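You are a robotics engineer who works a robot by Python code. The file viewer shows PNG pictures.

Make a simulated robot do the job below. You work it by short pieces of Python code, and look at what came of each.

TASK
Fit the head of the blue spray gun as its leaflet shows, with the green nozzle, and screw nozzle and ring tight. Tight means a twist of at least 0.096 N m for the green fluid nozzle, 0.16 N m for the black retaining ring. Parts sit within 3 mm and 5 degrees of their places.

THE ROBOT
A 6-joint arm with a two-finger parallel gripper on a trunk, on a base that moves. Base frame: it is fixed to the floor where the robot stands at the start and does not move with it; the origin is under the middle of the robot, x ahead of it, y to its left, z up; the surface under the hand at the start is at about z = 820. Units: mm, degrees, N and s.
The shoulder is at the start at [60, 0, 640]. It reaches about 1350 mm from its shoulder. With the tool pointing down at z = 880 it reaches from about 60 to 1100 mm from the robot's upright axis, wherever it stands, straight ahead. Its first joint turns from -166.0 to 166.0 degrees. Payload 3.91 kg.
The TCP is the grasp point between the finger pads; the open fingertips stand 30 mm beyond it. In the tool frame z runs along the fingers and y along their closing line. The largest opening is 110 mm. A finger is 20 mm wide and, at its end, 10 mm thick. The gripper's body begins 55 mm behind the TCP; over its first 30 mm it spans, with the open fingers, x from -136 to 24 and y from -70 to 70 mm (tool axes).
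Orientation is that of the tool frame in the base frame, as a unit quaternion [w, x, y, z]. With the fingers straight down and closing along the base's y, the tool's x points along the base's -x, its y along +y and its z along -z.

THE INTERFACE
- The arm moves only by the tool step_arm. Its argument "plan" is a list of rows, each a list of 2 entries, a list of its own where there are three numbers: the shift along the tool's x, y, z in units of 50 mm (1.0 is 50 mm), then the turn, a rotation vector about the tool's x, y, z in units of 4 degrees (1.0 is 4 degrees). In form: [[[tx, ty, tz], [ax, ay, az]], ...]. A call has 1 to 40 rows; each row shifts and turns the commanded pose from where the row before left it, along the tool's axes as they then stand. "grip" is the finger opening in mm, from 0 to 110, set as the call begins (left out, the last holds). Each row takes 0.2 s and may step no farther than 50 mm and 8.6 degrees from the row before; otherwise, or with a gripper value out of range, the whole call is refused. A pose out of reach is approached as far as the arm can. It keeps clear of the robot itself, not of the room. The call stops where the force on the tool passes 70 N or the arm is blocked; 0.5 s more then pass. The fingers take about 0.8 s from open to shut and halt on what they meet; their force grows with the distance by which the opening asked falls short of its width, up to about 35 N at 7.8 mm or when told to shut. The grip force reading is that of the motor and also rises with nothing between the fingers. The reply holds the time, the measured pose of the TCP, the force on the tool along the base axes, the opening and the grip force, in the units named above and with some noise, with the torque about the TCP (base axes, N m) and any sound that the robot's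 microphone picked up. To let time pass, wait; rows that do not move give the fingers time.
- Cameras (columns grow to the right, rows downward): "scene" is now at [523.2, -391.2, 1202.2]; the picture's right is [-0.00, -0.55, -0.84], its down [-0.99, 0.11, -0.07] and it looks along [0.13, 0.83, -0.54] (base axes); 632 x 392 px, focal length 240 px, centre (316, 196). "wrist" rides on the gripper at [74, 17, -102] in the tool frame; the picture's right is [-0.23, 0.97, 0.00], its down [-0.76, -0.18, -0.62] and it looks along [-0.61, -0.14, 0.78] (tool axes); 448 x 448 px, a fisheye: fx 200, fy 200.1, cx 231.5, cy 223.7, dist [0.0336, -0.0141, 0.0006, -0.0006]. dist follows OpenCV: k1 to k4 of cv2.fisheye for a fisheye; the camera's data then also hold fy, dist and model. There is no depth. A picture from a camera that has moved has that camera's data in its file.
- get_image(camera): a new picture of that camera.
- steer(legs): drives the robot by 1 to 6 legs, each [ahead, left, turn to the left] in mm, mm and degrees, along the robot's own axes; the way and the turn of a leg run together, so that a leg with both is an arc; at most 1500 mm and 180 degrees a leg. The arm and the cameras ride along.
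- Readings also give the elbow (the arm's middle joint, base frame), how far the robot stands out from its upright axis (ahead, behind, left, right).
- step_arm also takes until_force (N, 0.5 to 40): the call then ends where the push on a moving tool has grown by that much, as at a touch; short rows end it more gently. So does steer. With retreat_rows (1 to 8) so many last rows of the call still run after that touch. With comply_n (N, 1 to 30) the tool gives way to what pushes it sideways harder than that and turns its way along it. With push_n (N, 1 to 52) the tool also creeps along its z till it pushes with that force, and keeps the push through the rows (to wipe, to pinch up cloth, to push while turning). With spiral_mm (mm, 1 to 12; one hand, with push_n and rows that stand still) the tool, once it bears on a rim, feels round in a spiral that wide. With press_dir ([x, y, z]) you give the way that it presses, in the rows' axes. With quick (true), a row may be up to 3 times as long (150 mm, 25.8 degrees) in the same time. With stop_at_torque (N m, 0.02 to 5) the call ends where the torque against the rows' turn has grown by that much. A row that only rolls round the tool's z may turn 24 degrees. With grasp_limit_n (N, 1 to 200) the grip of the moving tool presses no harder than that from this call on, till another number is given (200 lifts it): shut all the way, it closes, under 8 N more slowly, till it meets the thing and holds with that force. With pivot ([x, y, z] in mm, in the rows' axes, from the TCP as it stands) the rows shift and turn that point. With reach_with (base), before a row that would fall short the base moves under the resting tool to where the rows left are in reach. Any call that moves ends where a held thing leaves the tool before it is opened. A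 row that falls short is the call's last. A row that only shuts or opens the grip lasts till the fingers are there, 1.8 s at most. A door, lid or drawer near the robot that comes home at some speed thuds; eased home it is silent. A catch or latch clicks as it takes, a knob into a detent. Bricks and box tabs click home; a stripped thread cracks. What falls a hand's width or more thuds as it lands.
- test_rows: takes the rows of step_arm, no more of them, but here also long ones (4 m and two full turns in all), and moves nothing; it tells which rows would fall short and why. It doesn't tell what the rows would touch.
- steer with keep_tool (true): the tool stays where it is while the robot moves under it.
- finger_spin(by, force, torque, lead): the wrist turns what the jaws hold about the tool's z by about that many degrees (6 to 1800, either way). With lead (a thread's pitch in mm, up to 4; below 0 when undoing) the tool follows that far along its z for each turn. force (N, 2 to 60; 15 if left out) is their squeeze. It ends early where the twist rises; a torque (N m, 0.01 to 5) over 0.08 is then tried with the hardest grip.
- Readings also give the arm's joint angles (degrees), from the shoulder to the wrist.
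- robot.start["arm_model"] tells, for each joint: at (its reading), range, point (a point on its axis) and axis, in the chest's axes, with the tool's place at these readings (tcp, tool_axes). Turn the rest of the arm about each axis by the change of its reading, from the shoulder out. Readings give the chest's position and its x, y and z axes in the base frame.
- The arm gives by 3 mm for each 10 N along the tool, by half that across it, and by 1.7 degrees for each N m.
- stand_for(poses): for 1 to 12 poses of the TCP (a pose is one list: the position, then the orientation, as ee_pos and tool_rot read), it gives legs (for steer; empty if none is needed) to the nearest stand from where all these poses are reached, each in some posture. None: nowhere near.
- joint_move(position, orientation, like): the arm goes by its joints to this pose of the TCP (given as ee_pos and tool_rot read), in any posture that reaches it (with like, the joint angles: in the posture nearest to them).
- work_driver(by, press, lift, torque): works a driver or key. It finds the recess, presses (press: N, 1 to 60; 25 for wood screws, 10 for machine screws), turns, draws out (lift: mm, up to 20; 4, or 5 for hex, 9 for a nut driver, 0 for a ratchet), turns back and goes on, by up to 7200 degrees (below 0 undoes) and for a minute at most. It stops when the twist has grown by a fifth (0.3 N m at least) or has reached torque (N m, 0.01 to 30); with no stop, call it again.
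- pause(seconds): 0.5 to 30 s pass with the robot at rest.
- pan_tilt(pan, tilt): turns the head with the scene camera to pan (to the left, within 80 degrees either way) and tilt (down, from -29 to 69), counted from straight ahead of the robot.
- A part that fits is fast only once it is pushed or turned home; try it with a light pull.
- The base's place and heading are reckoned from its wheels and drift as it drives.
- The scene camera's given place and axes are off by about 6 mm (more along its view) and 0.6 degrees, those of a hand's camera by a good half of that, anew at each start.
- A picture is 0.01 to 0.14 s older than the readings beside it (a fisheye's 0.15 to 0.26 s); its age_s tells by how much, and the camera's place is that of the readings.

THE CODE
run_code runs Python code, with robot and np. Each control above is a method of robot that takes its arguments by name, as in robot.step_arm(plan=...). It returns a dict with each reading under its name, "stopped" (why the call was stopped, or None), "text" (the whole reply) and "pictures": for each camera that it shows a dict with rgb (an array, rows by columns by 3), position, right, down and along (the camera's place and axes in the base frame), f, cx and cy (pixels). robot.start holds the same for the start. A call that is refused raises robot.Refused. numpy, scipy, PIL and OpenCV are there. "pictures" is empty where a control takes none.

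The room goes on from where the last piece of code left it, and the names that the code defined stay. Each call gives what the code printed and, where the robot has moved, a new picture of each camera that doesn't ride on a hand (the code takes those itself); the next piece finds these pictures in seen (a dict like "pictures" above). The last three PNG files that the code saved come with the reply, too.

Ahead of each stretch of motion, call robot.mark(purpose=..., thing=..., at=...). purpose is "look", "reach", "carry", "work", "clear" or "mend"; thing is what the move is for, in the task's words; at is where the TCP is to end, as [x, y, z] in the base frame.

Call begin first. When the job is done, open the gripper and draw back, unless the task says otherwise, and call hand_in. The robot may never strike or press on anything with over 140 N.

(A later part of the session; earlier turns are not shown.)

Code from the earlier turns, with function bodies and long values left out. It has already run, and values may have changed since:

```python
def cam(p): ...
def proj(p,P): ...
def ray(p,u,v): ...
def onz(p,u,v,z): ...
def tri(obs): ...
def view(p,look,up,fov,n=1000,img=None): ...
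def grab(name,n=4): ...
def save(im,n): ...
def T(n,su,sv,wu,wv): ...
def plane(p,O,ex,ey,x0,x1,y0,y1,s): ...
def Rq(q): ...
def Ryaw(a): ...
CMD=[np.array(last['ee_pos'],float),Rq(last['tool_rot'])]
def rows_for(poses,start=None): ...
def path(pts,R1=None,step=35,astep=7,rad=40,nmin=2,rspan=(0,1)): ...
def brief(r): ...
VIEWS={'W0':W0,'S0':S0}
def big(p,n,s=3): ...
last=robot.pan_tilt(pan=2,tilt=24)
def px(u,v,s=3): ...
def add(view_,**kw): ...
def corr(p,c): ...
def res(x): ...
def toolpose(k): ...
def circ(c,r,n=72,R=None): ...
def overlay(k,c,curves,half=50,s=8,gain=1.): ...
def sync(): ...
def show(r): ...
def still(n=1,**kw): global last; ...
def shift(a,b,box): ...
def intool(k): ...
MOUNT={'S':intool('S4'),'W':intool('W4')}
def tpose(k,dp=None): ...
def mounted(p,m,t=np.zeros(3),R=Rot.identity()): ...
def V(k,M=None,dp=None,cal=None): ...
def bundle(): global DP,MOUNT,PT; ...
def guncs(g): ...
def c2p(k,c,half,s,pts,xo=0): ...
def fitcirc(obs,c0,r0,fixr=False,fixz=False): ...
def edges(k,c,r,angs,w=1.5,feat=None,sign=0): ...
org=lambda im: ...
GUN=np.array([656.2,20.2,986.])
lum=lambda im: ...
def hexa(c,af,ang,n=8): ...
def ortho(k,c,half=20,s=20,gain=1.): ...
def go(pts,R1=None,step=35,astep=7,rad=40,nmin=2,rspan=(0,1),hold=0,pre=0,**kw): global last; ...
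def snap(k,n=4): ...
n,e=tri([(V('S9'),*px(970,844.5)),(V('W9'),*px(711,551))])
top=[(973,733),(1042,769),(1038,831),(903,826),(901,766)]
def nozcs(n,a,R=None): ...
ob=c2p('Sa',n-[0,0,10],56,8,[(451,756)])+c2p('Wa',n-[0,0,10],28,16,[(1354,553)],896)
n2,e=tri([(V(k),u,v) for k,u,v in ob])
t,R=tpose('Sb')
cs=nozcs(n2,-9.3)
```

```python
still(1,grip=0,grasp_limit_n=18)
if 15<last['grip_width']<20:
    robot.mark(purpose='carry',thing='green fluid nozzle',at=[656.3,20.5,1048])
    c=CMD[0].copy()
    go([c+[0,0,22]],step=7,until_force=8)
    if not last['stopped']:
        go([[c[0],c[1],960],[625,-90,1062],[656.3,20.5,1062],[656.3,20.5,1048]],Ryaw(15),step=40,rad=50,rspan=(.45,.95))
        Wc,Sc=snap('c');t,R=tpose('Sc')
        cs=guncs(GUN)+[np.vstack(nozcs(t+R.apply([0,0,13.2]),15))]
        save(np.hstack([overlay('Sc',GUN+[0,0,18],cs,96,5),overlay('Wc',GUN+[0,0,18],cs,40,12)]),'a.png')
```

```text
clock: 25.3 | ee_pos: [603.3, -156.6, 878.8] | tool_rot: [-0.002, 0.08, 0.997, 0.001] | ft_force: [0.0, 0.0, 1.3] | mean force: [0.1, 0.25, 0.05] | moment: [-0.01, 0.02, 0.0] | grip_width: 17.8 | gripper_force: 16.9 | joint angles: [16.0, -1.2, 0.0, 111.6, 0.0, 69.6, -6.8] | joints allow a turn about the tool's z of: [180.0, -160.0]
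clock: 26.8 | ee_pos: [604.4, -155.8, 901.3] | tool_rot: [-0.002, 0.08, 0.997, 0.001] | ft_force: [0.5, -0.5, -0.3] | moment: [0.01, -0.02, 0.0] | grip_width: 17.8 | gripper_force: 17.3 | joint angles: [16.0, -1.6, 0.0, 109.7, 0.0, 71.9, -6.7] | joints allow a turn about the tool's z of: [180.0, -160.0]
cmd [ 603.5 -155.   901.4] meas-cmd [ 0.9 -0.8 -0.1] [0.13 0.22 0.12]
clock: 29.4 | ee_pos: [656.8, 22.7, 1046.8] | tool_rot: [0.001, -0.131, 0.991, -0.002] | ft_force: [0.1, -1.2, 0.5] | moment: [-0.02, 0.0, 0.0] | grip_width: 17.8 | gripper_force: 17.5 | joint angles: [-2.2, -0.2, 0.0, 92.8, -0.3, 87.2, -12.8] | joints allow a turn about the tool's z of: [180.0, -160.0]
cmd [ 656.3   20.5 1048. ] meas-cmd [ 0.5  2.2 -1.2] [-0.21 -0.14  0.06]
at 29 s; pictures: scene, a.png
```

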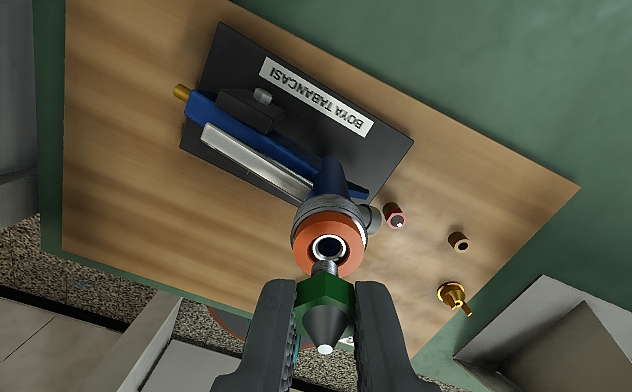

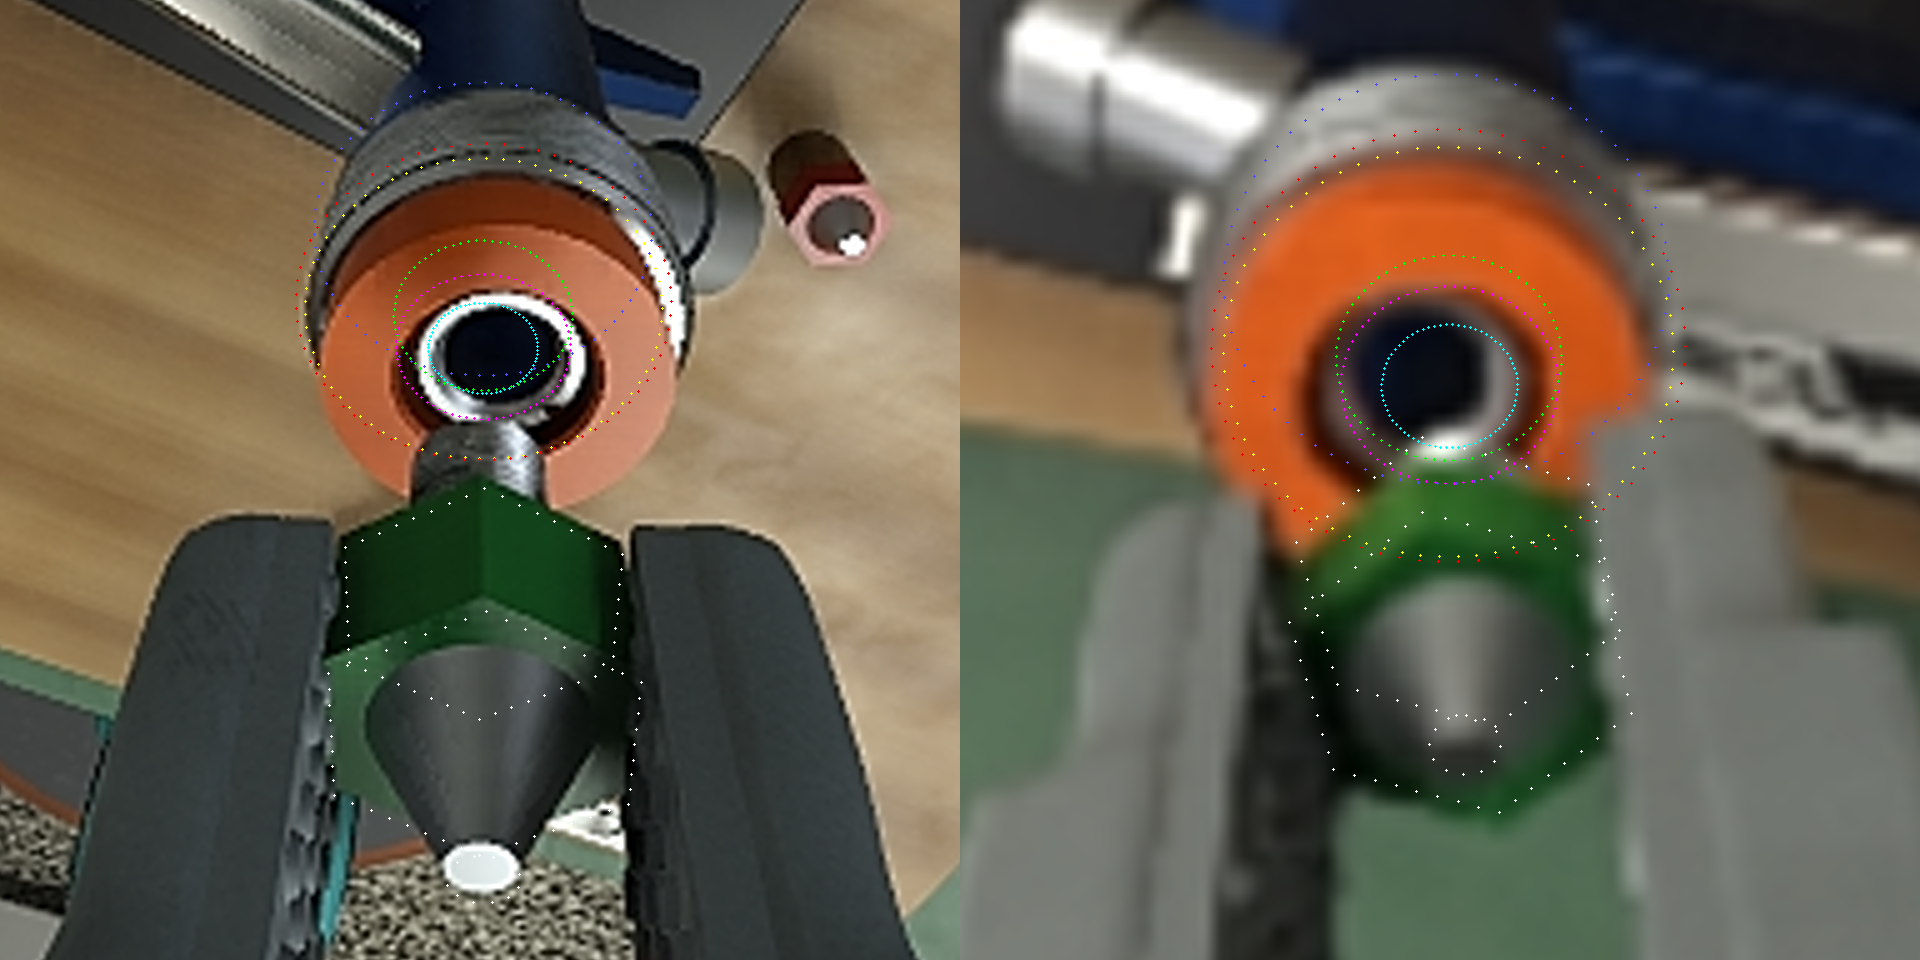

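```python
c=GUN+[-.5,-1.5,.5]
for i in range(2):
    ob=edges('Sc',c,5.3,np.r_[0:360:10],w=1.5,feat=lum,sign=1)+edges('Wc',c,5.3,np.r_[0:360:10],w=1.8,feat=lum,sign=1)
    H=fitcirc(ob,c,5.3);c=H[:3]
print('hole in tool',R.inv().apply(H[:3]-t))
c=H[:3]+[0,0,4]
for i in range(2):
    ob=edges('Sc',c,9.3,np.r_[-100:130:8],w=1.5,feat=org,sign=1)+edges('Wc',c,9.3,np.r_[120:280:8],w=1.8,feat=org,sign=1)
    O2=fitcirc(ob,c,9.3);c=O2[:3]
nt=t+R.apply([-.4,0,13.2])
cs=[circ(H[:3],H[3],36),circ(O2[:3],O2[3]),circ(O2[:3],16)]+[circ(nt-[0,0,18.5+L],5,36) for L in(10,12,14)]
save(np.hstack([overlay('Sc',GUN+[0,0,10],cs,48,10,1.5),overlay('Wc',GUN+[0,0,10],cs,24,20)]),'a.png')
```

```text
fit [655.5   18.17 985.3    5.4 ] rms 0.52 70
fit [655.43  17.98 985.12   5.45] rms 0.45 72
hole in tool [ 1.49277781 -2.21224443 62.87607056]
fit [655.87  18.23 988.77   8.48] rms 0.52 42
fit [655.98  18.45 988.65   8.3 ] rms 0.23 43
at 29 s; pictures: a.png
```

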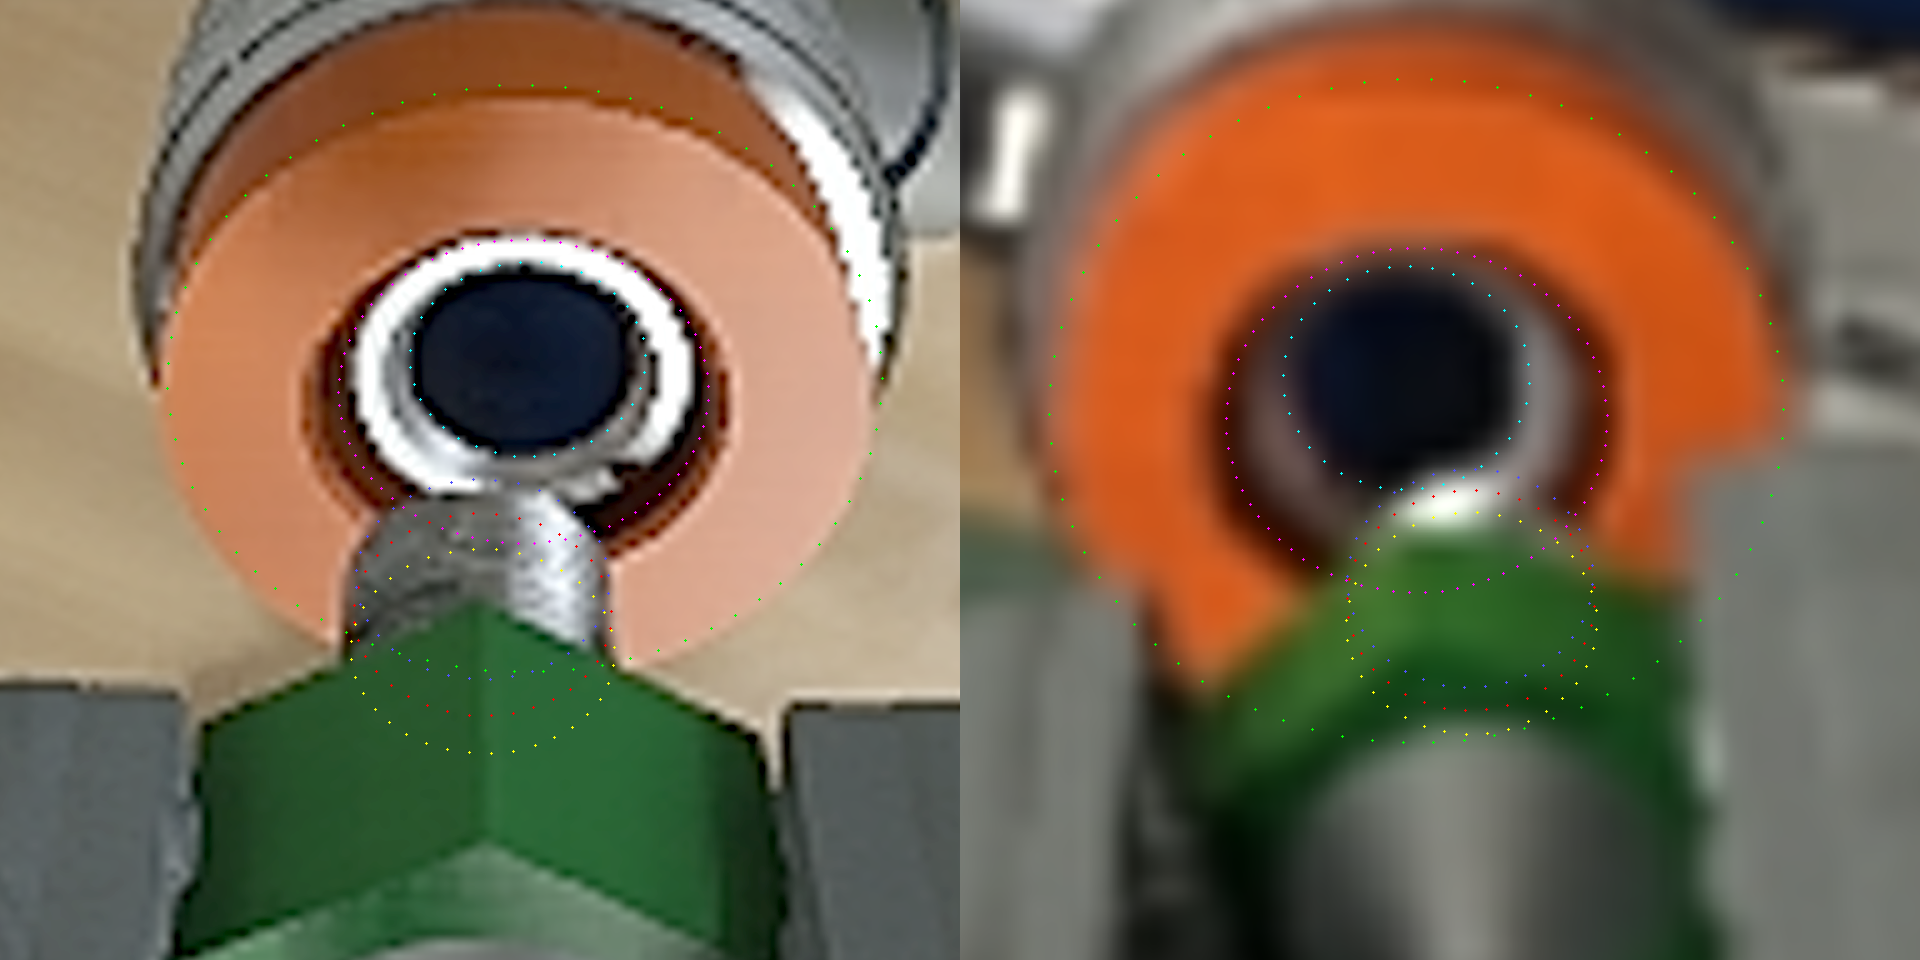

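```python
robot.mark(purpose='carry',thing='green fluid nozzle',at=[655.3,18.4,1028])
go([[655.3,18.4,1034.5]],step=5)
def chk(k,c0,extra=lambda t,R:[],half=56,zc=10):
    snap(k);t,R=tpose('S'+k);g=np.array([t[0],t[1],c0])
    cs=[circ(g-[0,0,1.2],5.2,36),circ(g+[0,0,3.3],16),circ(g-[0,0,4.7],16),circ(g-[0,0,6],18),circ(g-[0,0,20],18)]+extra(t,R)
    s=960//(2*half);save(np.hstack([overlay('S'+k,g+[0,0,zc],cs,half,s,1.3),overlay('W'+k,g+[0,0,zc],cs,half//2,2*s)]),'a.png');return t,R
def nz(t,R):
    a=np.degrees(np.arctan2(*R.apply([-1,0,0])[1::-1]));nt=t+R.apply([-.4,0,13.2]);return [circ(nt-[0,0,32.3],5,36),np.vstack(nozcs(nt,a))]
t,R=chk('d',986.3,nz)
```

```text
clock: 30.8 | ee_pos: [656.1, 17.8, 1034.7] | tool_rot: [0.001, -0.131, 0.991, -0.002] | ft_force: [1.0, -0.4, -1.1] | moment: [0.0, 0.01, 0.01] | grip_width: 17.8 | gripper_force: 16.9 | joint angles: [-1.9, -0.4, 0.0, 94.4, -0.3, 85.7, -13.1] | joints allow a turn about the tool's z of: [180.0, -160.0]
cmd [ 655.3   18.4 1034.5] meas-cmd [ 0.8 -0.6  0.2] [-0.21 -0.14  0.06]
at 31 s; pictures: scene, a.png
```

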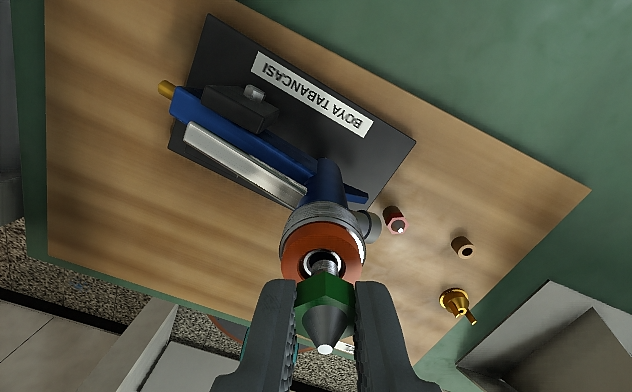

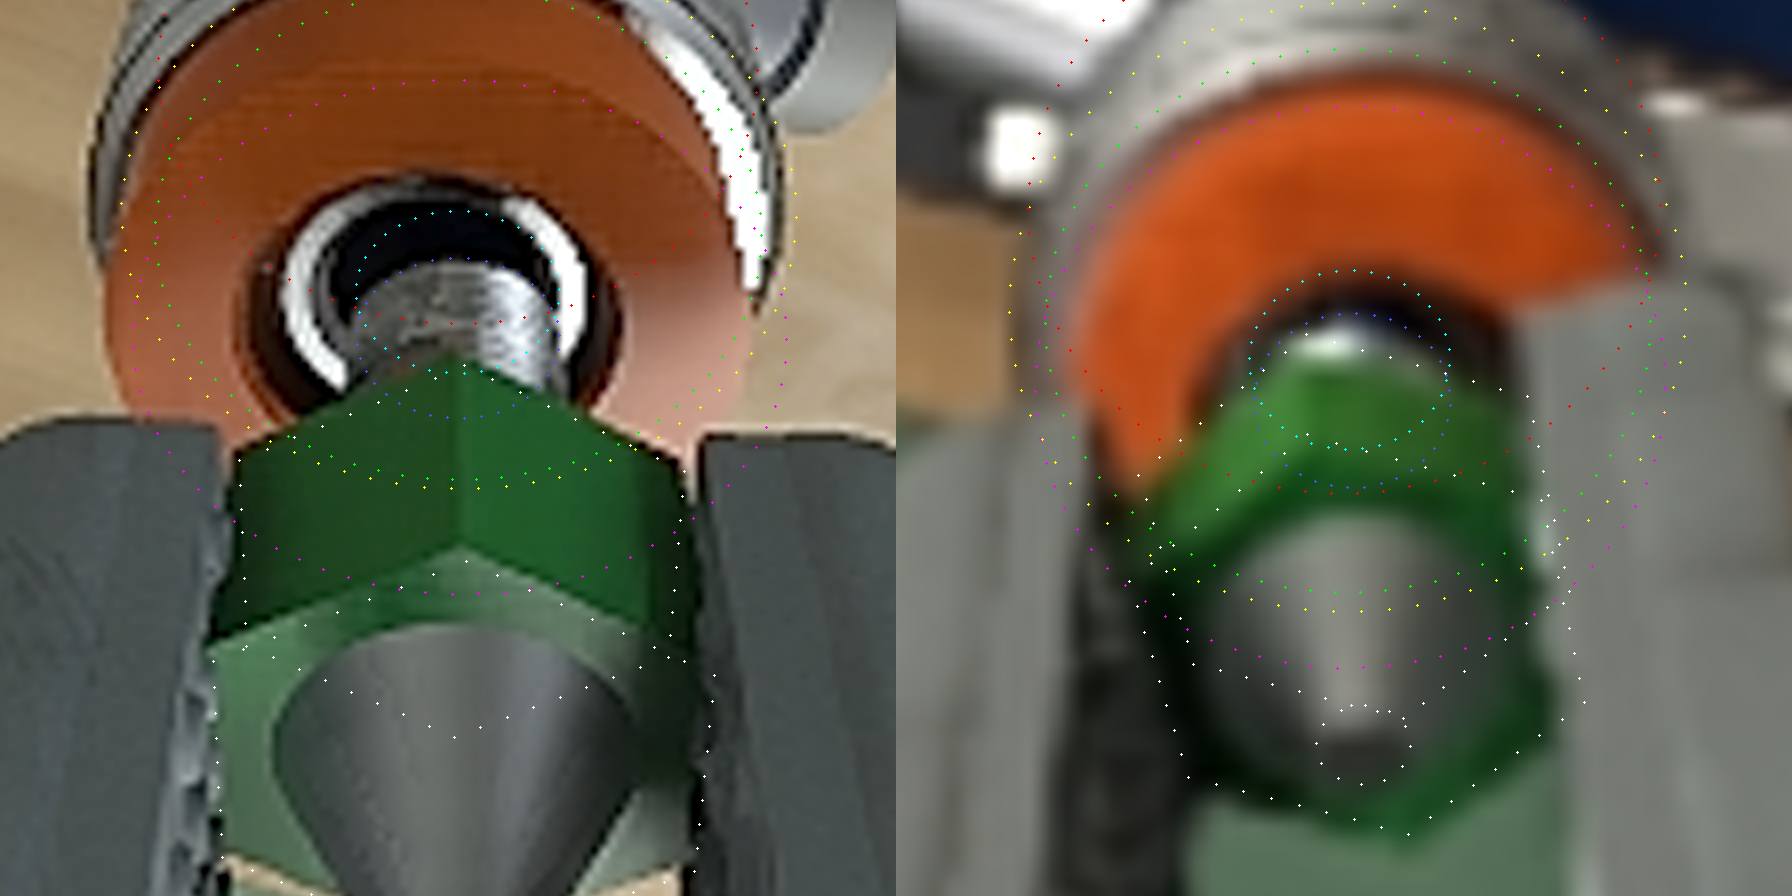

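```python
cc=np.array([t[0],t[1],996.3])
ob=c2p('Sd',cc,56,8,[(430,60),(103,320),(756,330),(200,138),(690,165),(130,410),(738,410)])+c2p('Wd',cc,28,16,[(1075,370),(1370,125),(1660,270)],896)
O3=fitcirc(ob,[t[0],t[1],989.5],15.9,fixr=True);print(R.inv().apply(O3[:3]-t))
d=R.apply([-.5,1.1,0])*.6
c=CMD[0]+d
go([c-[0,0,2],[c[0],c[1],1020]],step=1.6,until_force=4)
t,R=chk('e',986.3,nz)
```

```text
fit [656.05  20.07 989.69  15.9 ] rms 0.09 10
[-1.15480721  1.4177965  44.81254737]
clock: 33.1 | ee_pos: [655.9, 19.7, 1025.7] | tool_rot: [0.0, -0.131, 0.991, -0.001] | ft_force: [-0.4, 0.4, 0.6] | moment: [0.03, 0.05, -0.01] | grip_width: 17.8 | gripper_force: 17.2 | joint angles: [-2.0, -0.4, 0.0, 95.2, -0.2, 84.9, -13.1] | joints allow a turn about the tool's z of: [180.0, -160.0] | stopped in row 9: the force on the tool changed by as much as was asked; the commanded pose now lies on the row's line, as far along as the tool got
cmd [ 655.4   19.1 1025.7] meas-cmd [0.5 0.6 0. ] [-0.11 -0.01  0.06]
at 33 s; pictures: scene, a.png
```

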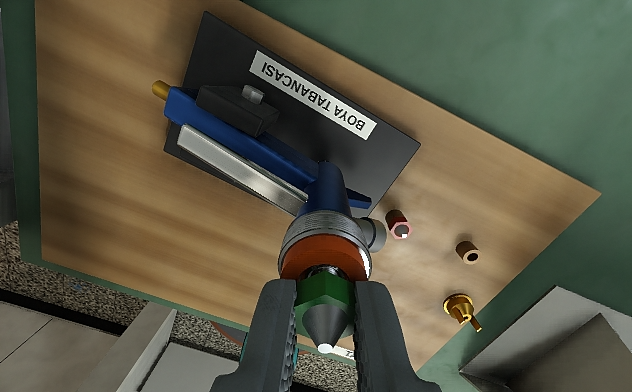

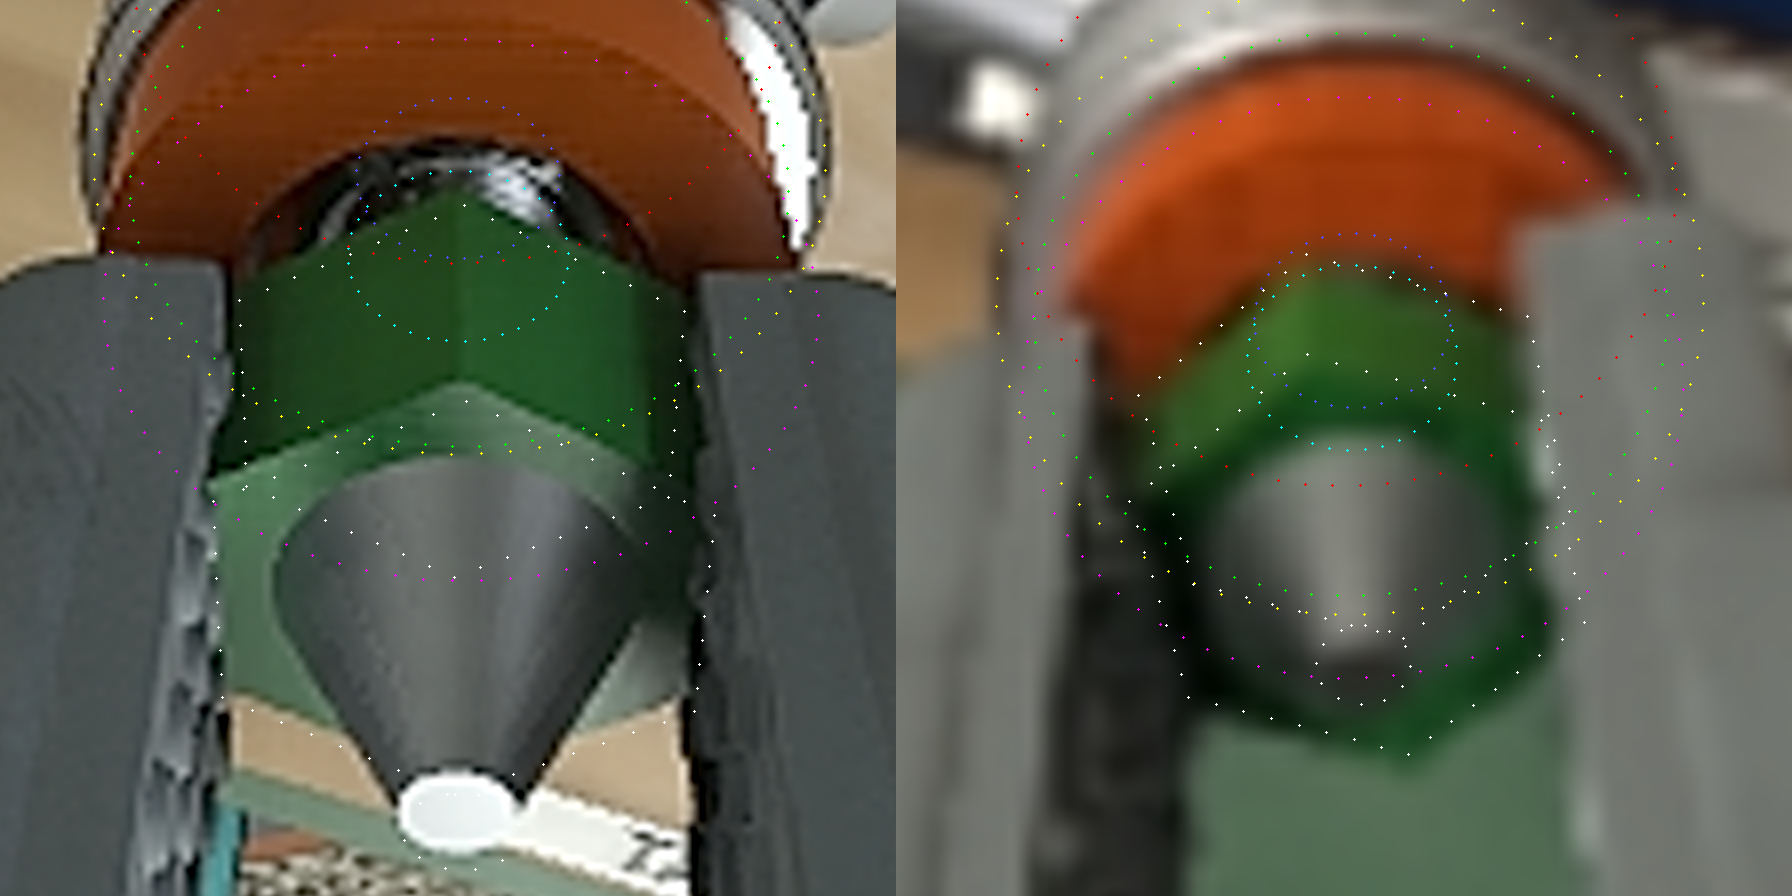

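```python
robot.mark(purpose='work',thing='green fluid nozzle',at=[655.9,19.7,1021.5])
last=robot.finger_spin(by=360,force=15,torque=0.14,lead=1.25);print(last['text'])
sync();t,R=chk('f',986.3,nz)
```

```text
clock: 51.2
ee_pos: [656.4, 20.1, 1023.1]
tool_rot: [-0.002, -0.132, 0.991, -0.002]
ft_force: [-0.4, 0.4, 0.0]
mean force: [0.4, 0.62, 0.42]
moment: [0.0, -0.01, 0.02]
grip_width: 28.9
gripper_force: 0.0
joint angles: [-2.0, -0.2, 0.0, 95.2, -0.3, 85.0, -12.9]
elbow: [105.8, 4.4, 1233.0]
robot x, y, heading: [2.3, 0.9, -0.2]
stands out: [775.0, 305.0, 305.0, 305.0]
chest position: [61.8, 0.6, 640.0]
chest axes: [[1.0, 0.0, -0.003], [0.0, 1.0, -0.0001], [0.003, 0.0001, 1.0]]
head pan, tilt: [2.1, 24.0]
fingers rolled: 360.0
strokes: 4
at 51 s; pictures: scene, a.png
```

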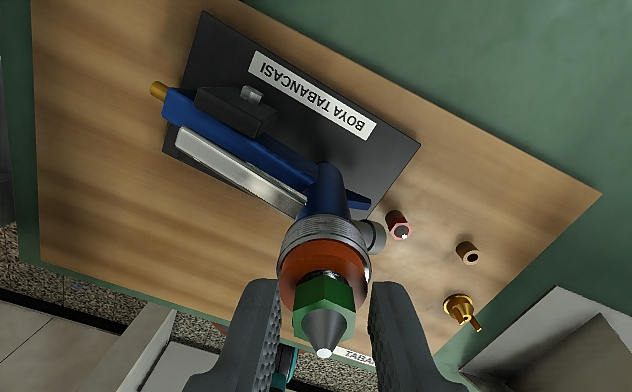

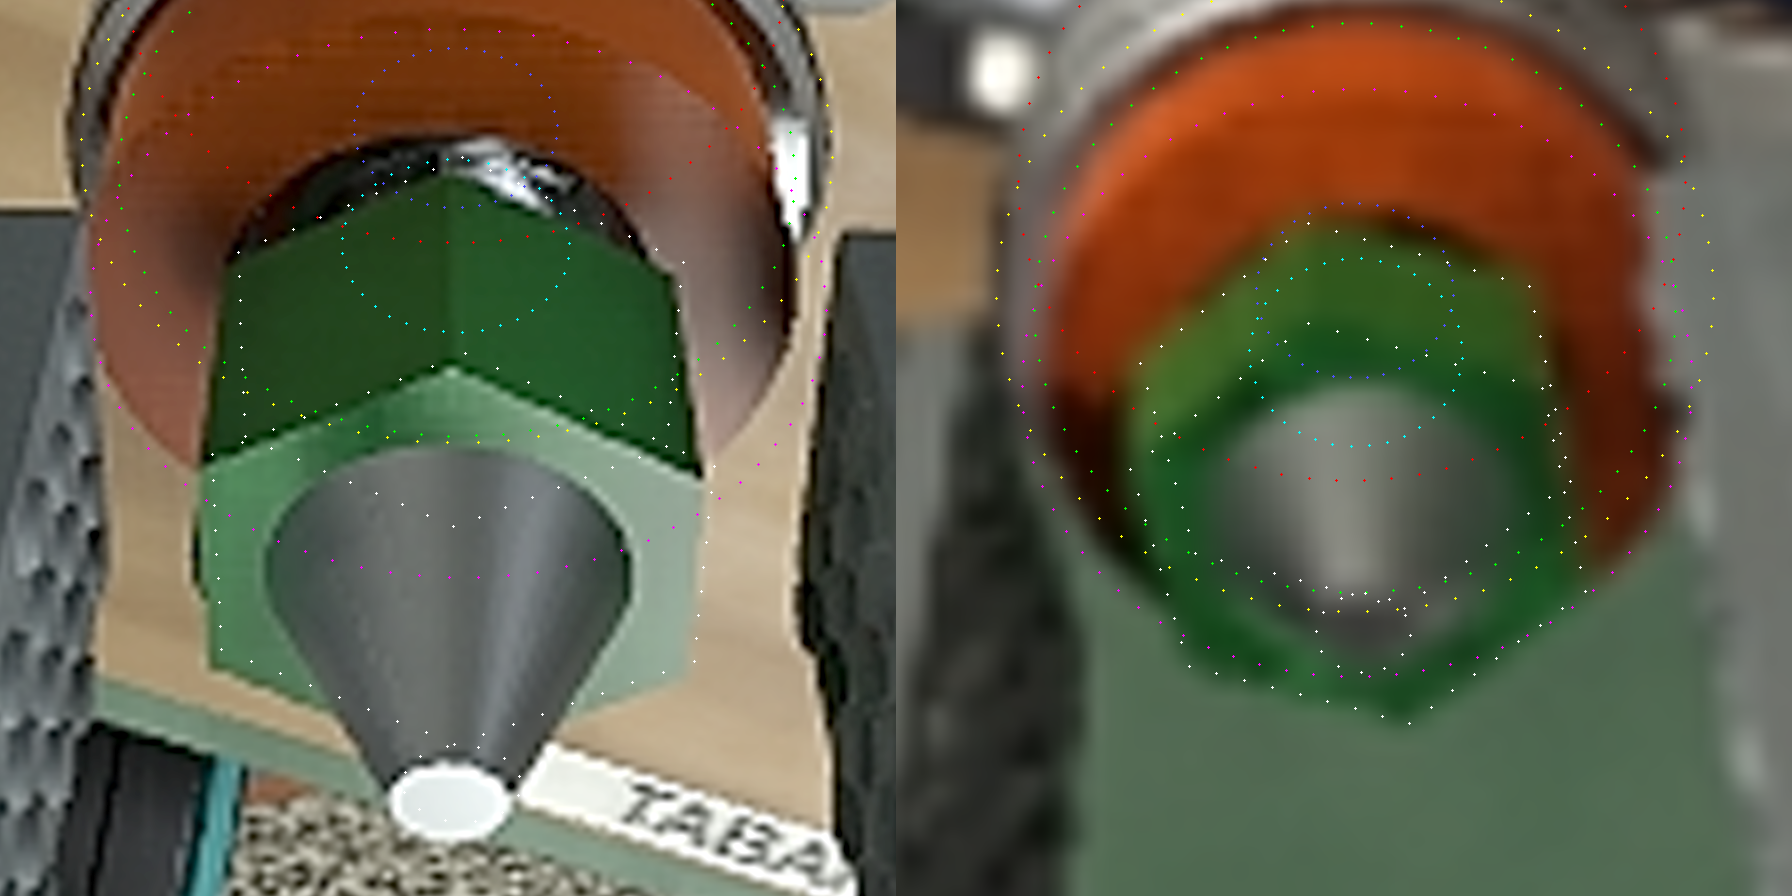

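```python
def sil(k,c,half=56,s=8,gain=1.3): return overlay(k,c,[],half,s,gain)
ims=[]
for k in 'ef':
    t,R=tpose('S'+k);ims.append(sil('S'+k,t+R.apply([0,0,36]),56,8))
save(np.hstack(ims),'a.png')
for k in 'ef':
    im=VIEWS['S'+k]['rgb'].astype(float)[:,324:327].mean(1)
    print(k,[(v,im[v].round().astype(int).tolist()) for v in list(range(232,242))+list(range(271,278))+list(range(295,305))])
```

```text
e [(232, [82, 76, 71]), (233, [49, 30, 21]), (234, [48, 15, 1]), (235, [75, 30, 12]), (236, [92, 38, 15]), (237, [92, 35, 9]), (238, [95, 36, 9]), (239, [97, 37, 10]), (240, [100, 39, 10]), (241, [100, 39, 10]), (271, [23, 44, 19]), (272, [22, 50, 19]), (273, [19, 50, 16]), (274, [20, 51, 18]), (275, [20, 51, 18]), (276, [20, 50, 17]), (277, [20, 51, 17]), (295, [63, 95, 67]), (296, [52, 82, 57]), (297, [53, 83, 58]), (298, [47, 78, 53]), (299, [50, 81, 55]), (300, [44, 76, 49]), (301, [40, 72, 45]), (302, [42, 72, 47]), (303, [38, 63, 43]), (304, [66, 81, 69])]
f [(232, [58, 63, 55]), (233, [60, 64, 57]), (234, [76, 80, 74]), (235, [76, 80, 76]), (236, [77, 80, 76]), (237, [95, 89, 85]), (238, [45, 24, 15]), (239, [46, 8, 0]), (240, [90, 38, 16]), (241, [99, 41, 14]), (271, [105, 105, 103]), (272, [48, 51, 50]), (273, [28, 33, 28]), (274, [74, 85, 74]), (275, [25, 44, 23]), (276, [19, 45, 16]), (277, [23, 50, 19]), (295, [22, 60, 23]), (296, [22, 60, 22]), (297, [21, 59, 22]), (298, [11, 51, 13]), (299, [65, 109, 70]), (300, [82, 129, 90]), (301, [75, 122, 83]), (302, [68, 116, 76]), (303, [70, 116, 77]), (304, [66, 111, 73])]
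at 51 s; pictures: a.png
```

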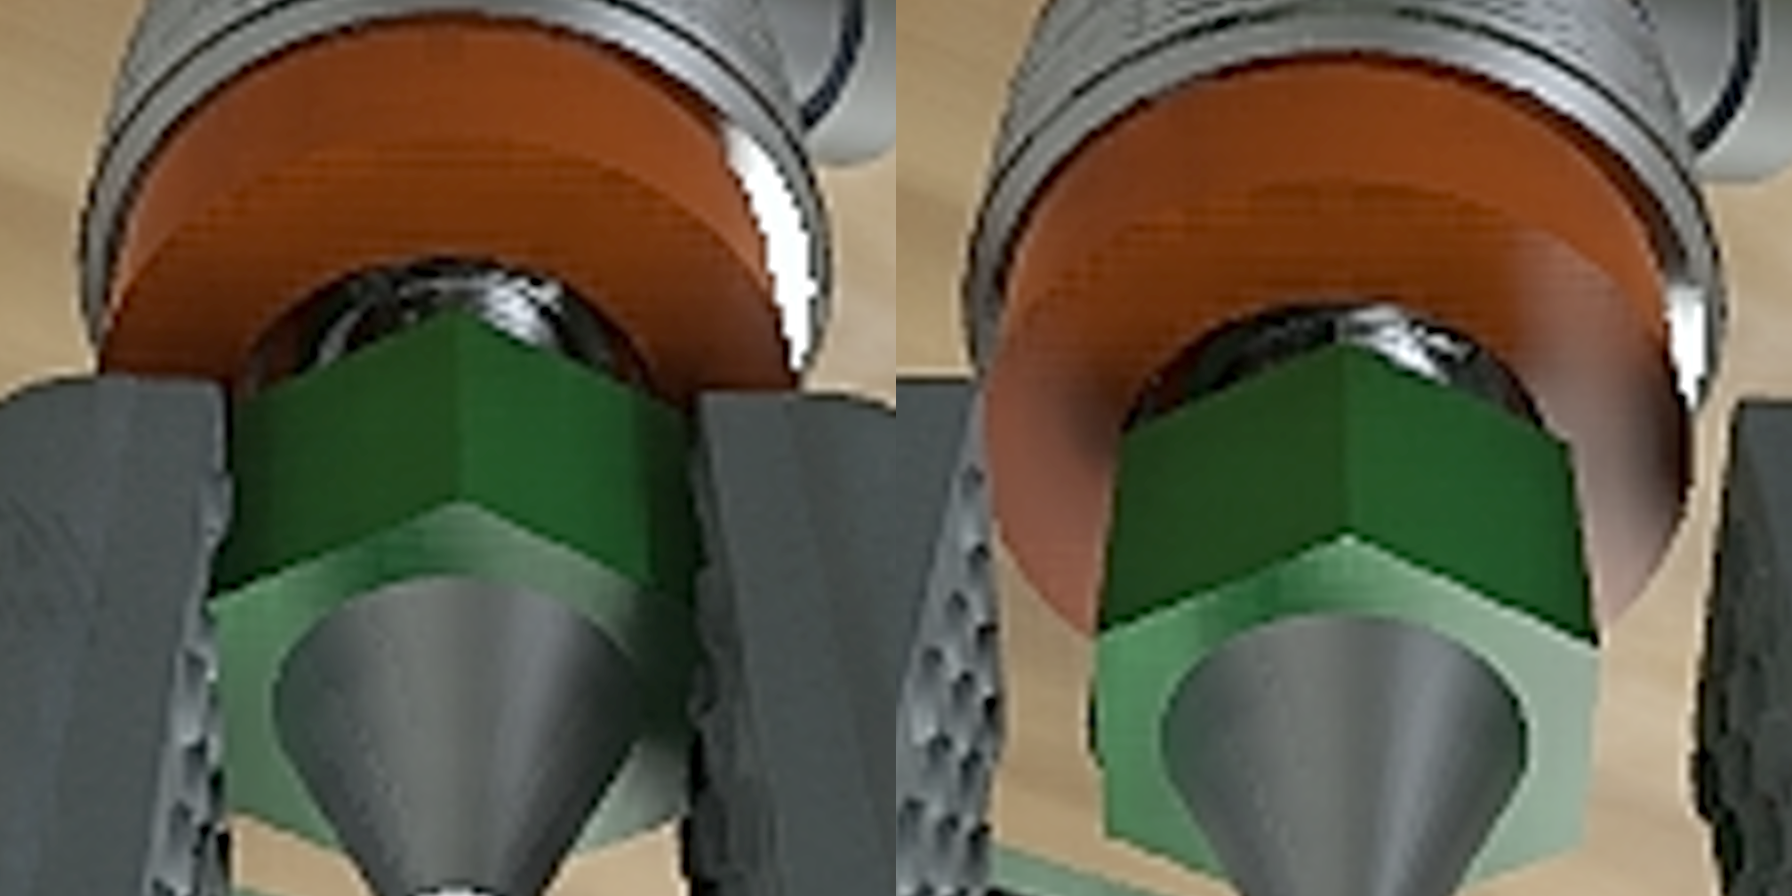

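```python
ST=mounted(VIEWS['Sf'],MOUNT['S']);WT=mounted(VIEWS['Wf'],MOUNT['W'])
def zat(v,x,u=325):
    d=ray(ST,u,v);return (ST['position']+d*(x-ST['position'][0])/d[0])[2]
for k in 'ef':
    im=VIEWS['S'+k]['rgb'].astype(float)[:,322:328].mean((1,2))
    print(k,[(v,int(im[v])) for v in range(224,240)],[(v,int(im[v])) for v in range(290,302)])
for x0 in(-.5,0):
  print(x0,'e',zat(234.6,x0-16),zat(294.3,x0-10.7),zat(234.6,x0-16)-zat(294.3,x0-10.7))
  print(x0,'f',zat(239.6,x0-16),zat(298.7,x0-10.7),zat(239.6,x0-16)-zat(298.7,x0-10.7))
```

```text
e [(224, 60), (225, 56), (226, 68), (227, 59), (228, 58), (229, 65), (230, 68), (231, 68), (232, 76), (233, 33), (234, 21), (235, 37), (236, 48), (237, 45), (238, 47), (239, 47)] [(290, 30), (291, 31), (292, 30), (293, 29), (294, 27), (295, 64), (296, 63), (297, 63), (298, 57), (299, 60), (300, 54), (301, 50)]
f [(224, 69), (225, 59), (226, 72), (227, 70), (228, 78), (229, 80), (230, 60), (231, 60), (232, 60), (233, 61), (234, 77), (235, 77), (236, 78), (237, 90), (238, 31), (239, 17)] [(290, 32), (291, 32), (292, 32), (293, 32), (294, 32), (295, 32), (296, 31), (297, 31), (298, 24), (299, 59), (300, 98), (301, 92)]
-0.5 e 45.39304257116879 22.44549754470066 22.94754502646813
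-0.5 f 42.198054471687726 20.85595116266477 21.342103309022956
0 e 46.15636938368752 22.92230857727468 23.234060806412838
0 f 42.92868994278345 21.318089270195248 21.610600672588202
at 51 s; pictures: none, as the robot has not moved
```

```python
last=robot.finger_spin(by=1260,force=15,torque=0.14,lead=0.9);print(last['text'])
sync();t,R=chk('g',986.3,nz,zc=5)
```

```text
clock: 104.5
ee_pos: [656.0, 20.8, 1020.9]
tool_rot: [0.003, -0.524, 0.852, 0.0]
ft_force: [0.7, 0.5, 0.5]
mean force: [0.21, -0.09, 0.09]
moment: [0.01, 0.03, 0.01]
grip_width: 29.3
gripper_force: 0.2
joint angles: [-1.8, -0.3, 0.0, 95.7, 0.2, 84.2, -61.5]
elbow: [103.0, 2.1, 1235.1]
robot x, y, heading: [2.3, 0.9, -0.2]
stands out: [736.0, 305.0, 305.0, 305.0]
chest position: [61.8, 0.7, 640.0]
chest axes: [[1.0, 0.0, -0.003], [0.0, 1.0, -0.0001], [0.003, 0.0001, 1.0]]
head pan, tilt: [2.1, 24.0]
fingers rolled: 1089.0
strokes: 9
stopped: the twist at the wrist rose to the torque asked for
at 105 s; pictures: scene, a.png
```

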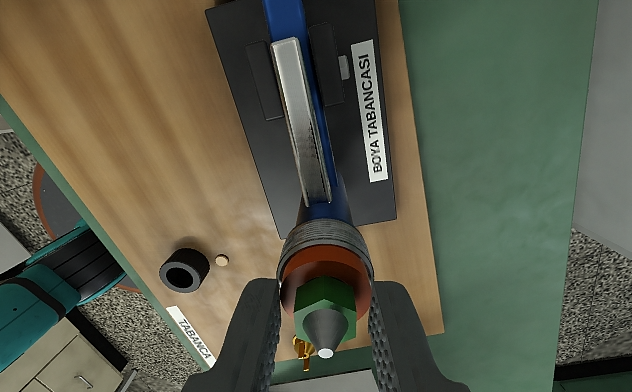

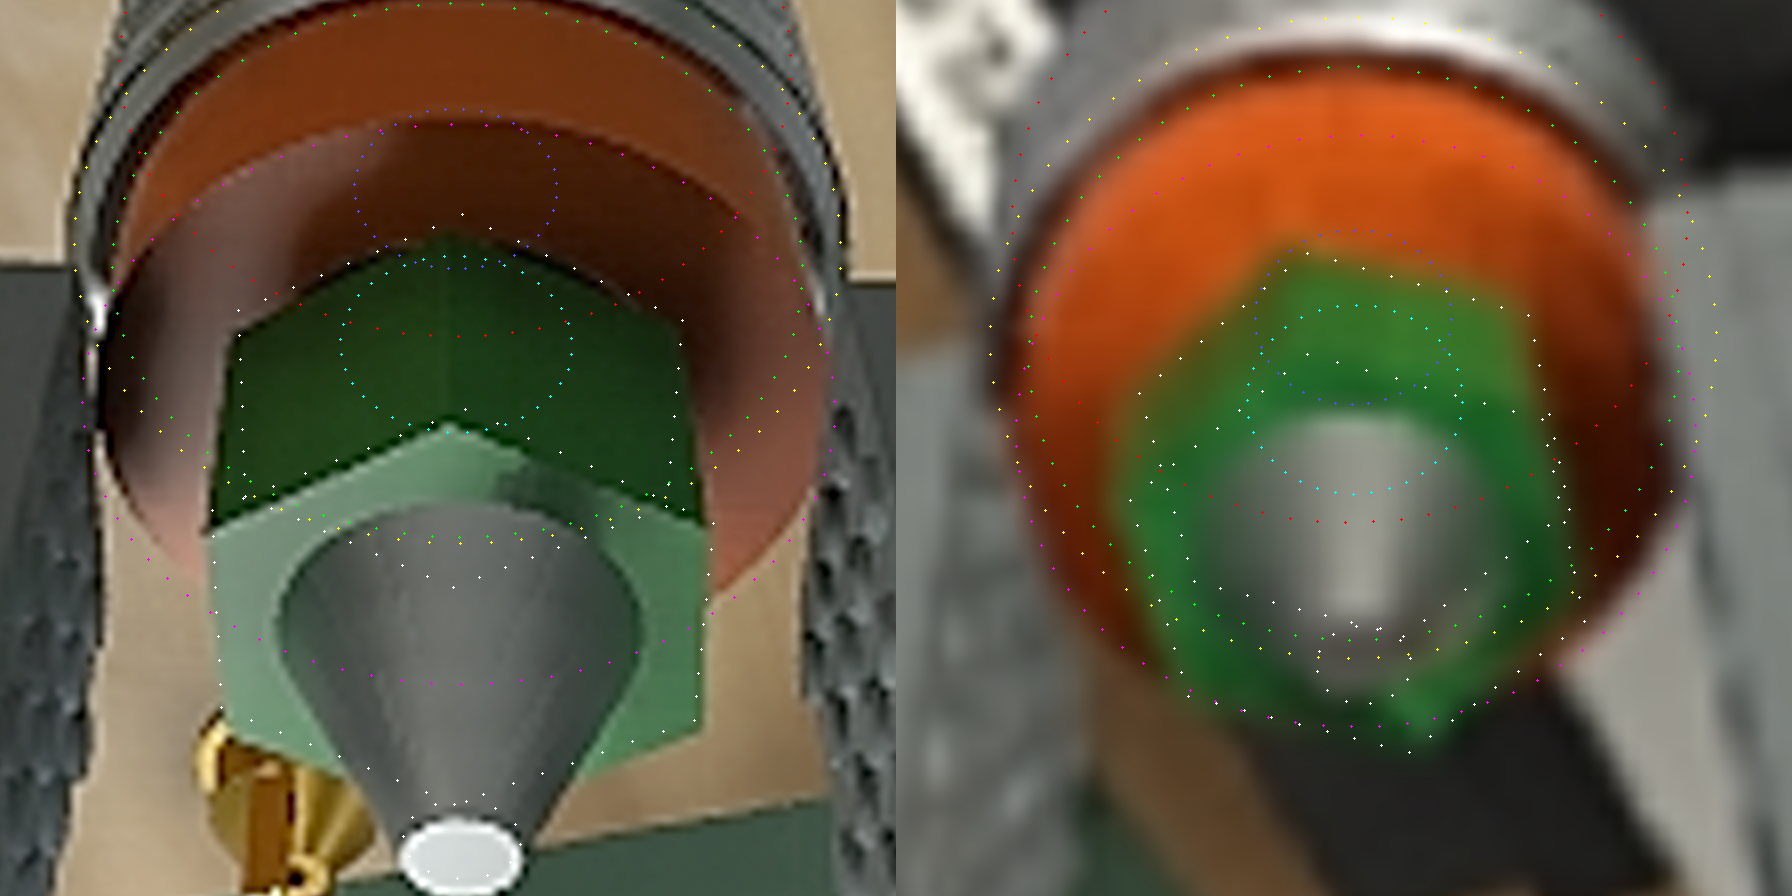

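```python
cp=PT['cap'];print(cp)
hornS4=[(1371,194),(1392,196),(1357,286),(1338,280),(1661,259),(1686,265),(1637,352),(1617,348)]
for z in(860,862,864,866):
    P=np.array([onz(V('S4'),*px(*q),z) for q in hornS4]);a=P[:4].mean(0);b=P[4:].mean(0)
    print(z,((a+b)/2).round(1),np.linalg.norm(a-b).round(1),np.degrees(np.arctan2(*(a-b)[1::-1])).round(1),np.linalg.norm(P[0]-P[1]).round(1),np.linalg.norm(P[1]-P[2]).round(1))
def ang(k,a,b,z):
    A=onz(V(k),*a,z);B=onz(V(k),*b,z);return np.degrees(np.arctan2(*(B-A)[1::-1])).round(2),A.round(1),B.round(1)
print(ang('S6',px(1240,356),px(557,171),843),ang('S6',px(1093,333),px(714,232),843),ang('S6',px(1076,390),px(708,292),843))
print(ang('Sg',(388,180),(372.5,39.5),843),ang('Sg',(370,182.5),(351.5,42),843))
def capcs(c): c=np.array(c,float);return [circ(c,2.9,24),circ(c,6,36),circ(c-[0,0,10],14),circ(c-[0,0,18],14),circ(c-[0,0,18],17),circ(c-[0,0,21],17)]
cs=capcs(cp)
save(np.hstack([overlay('S4',cp-[0,0,3],cs,96,5,1.3),overlay('W4',cp-[0,0,8],cs,24,20,1.3)]),'a.png')
big(VIEWS['Sg'],'b.png')
```

```text
[ 527.2213846  -189.06564336  851.96454214]
860 [ 527.2 -190.8  860. ] 24.9 78.5 1.7 6.7
862 [ 527.2 -189.4  862. ] 24.1 78.5 1.6 6.5
864 [ 527.2 -188.1  864. ] 23.4 78.5 1.6 6.3
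866 [ 527.2 -186.8  866. ] 22.6 78.5 1.5 6.1
(np.float64(76.27), array([698.7, -55.5, 843. ]), array([745.5, 136.1, 843. ])) (np.float64(76.39), array([704.8, -12.4, 843. ]), array([730.7,  95. , 843. ])) (np.float64(76.08), array([688.6,  -8.7, 843. ]), array([715.2,  98.7, 843. ]))
(np.float64(76.01), array([704.3, -14.2, 843. ]), array([731.2,  93.9, 843. ])) (np.float64(75.44), array([688.8,  -9.3, 843. ]), array([717. ,  99.3, 843. ]))
at 105 s; pictures: a.png, b.png
```

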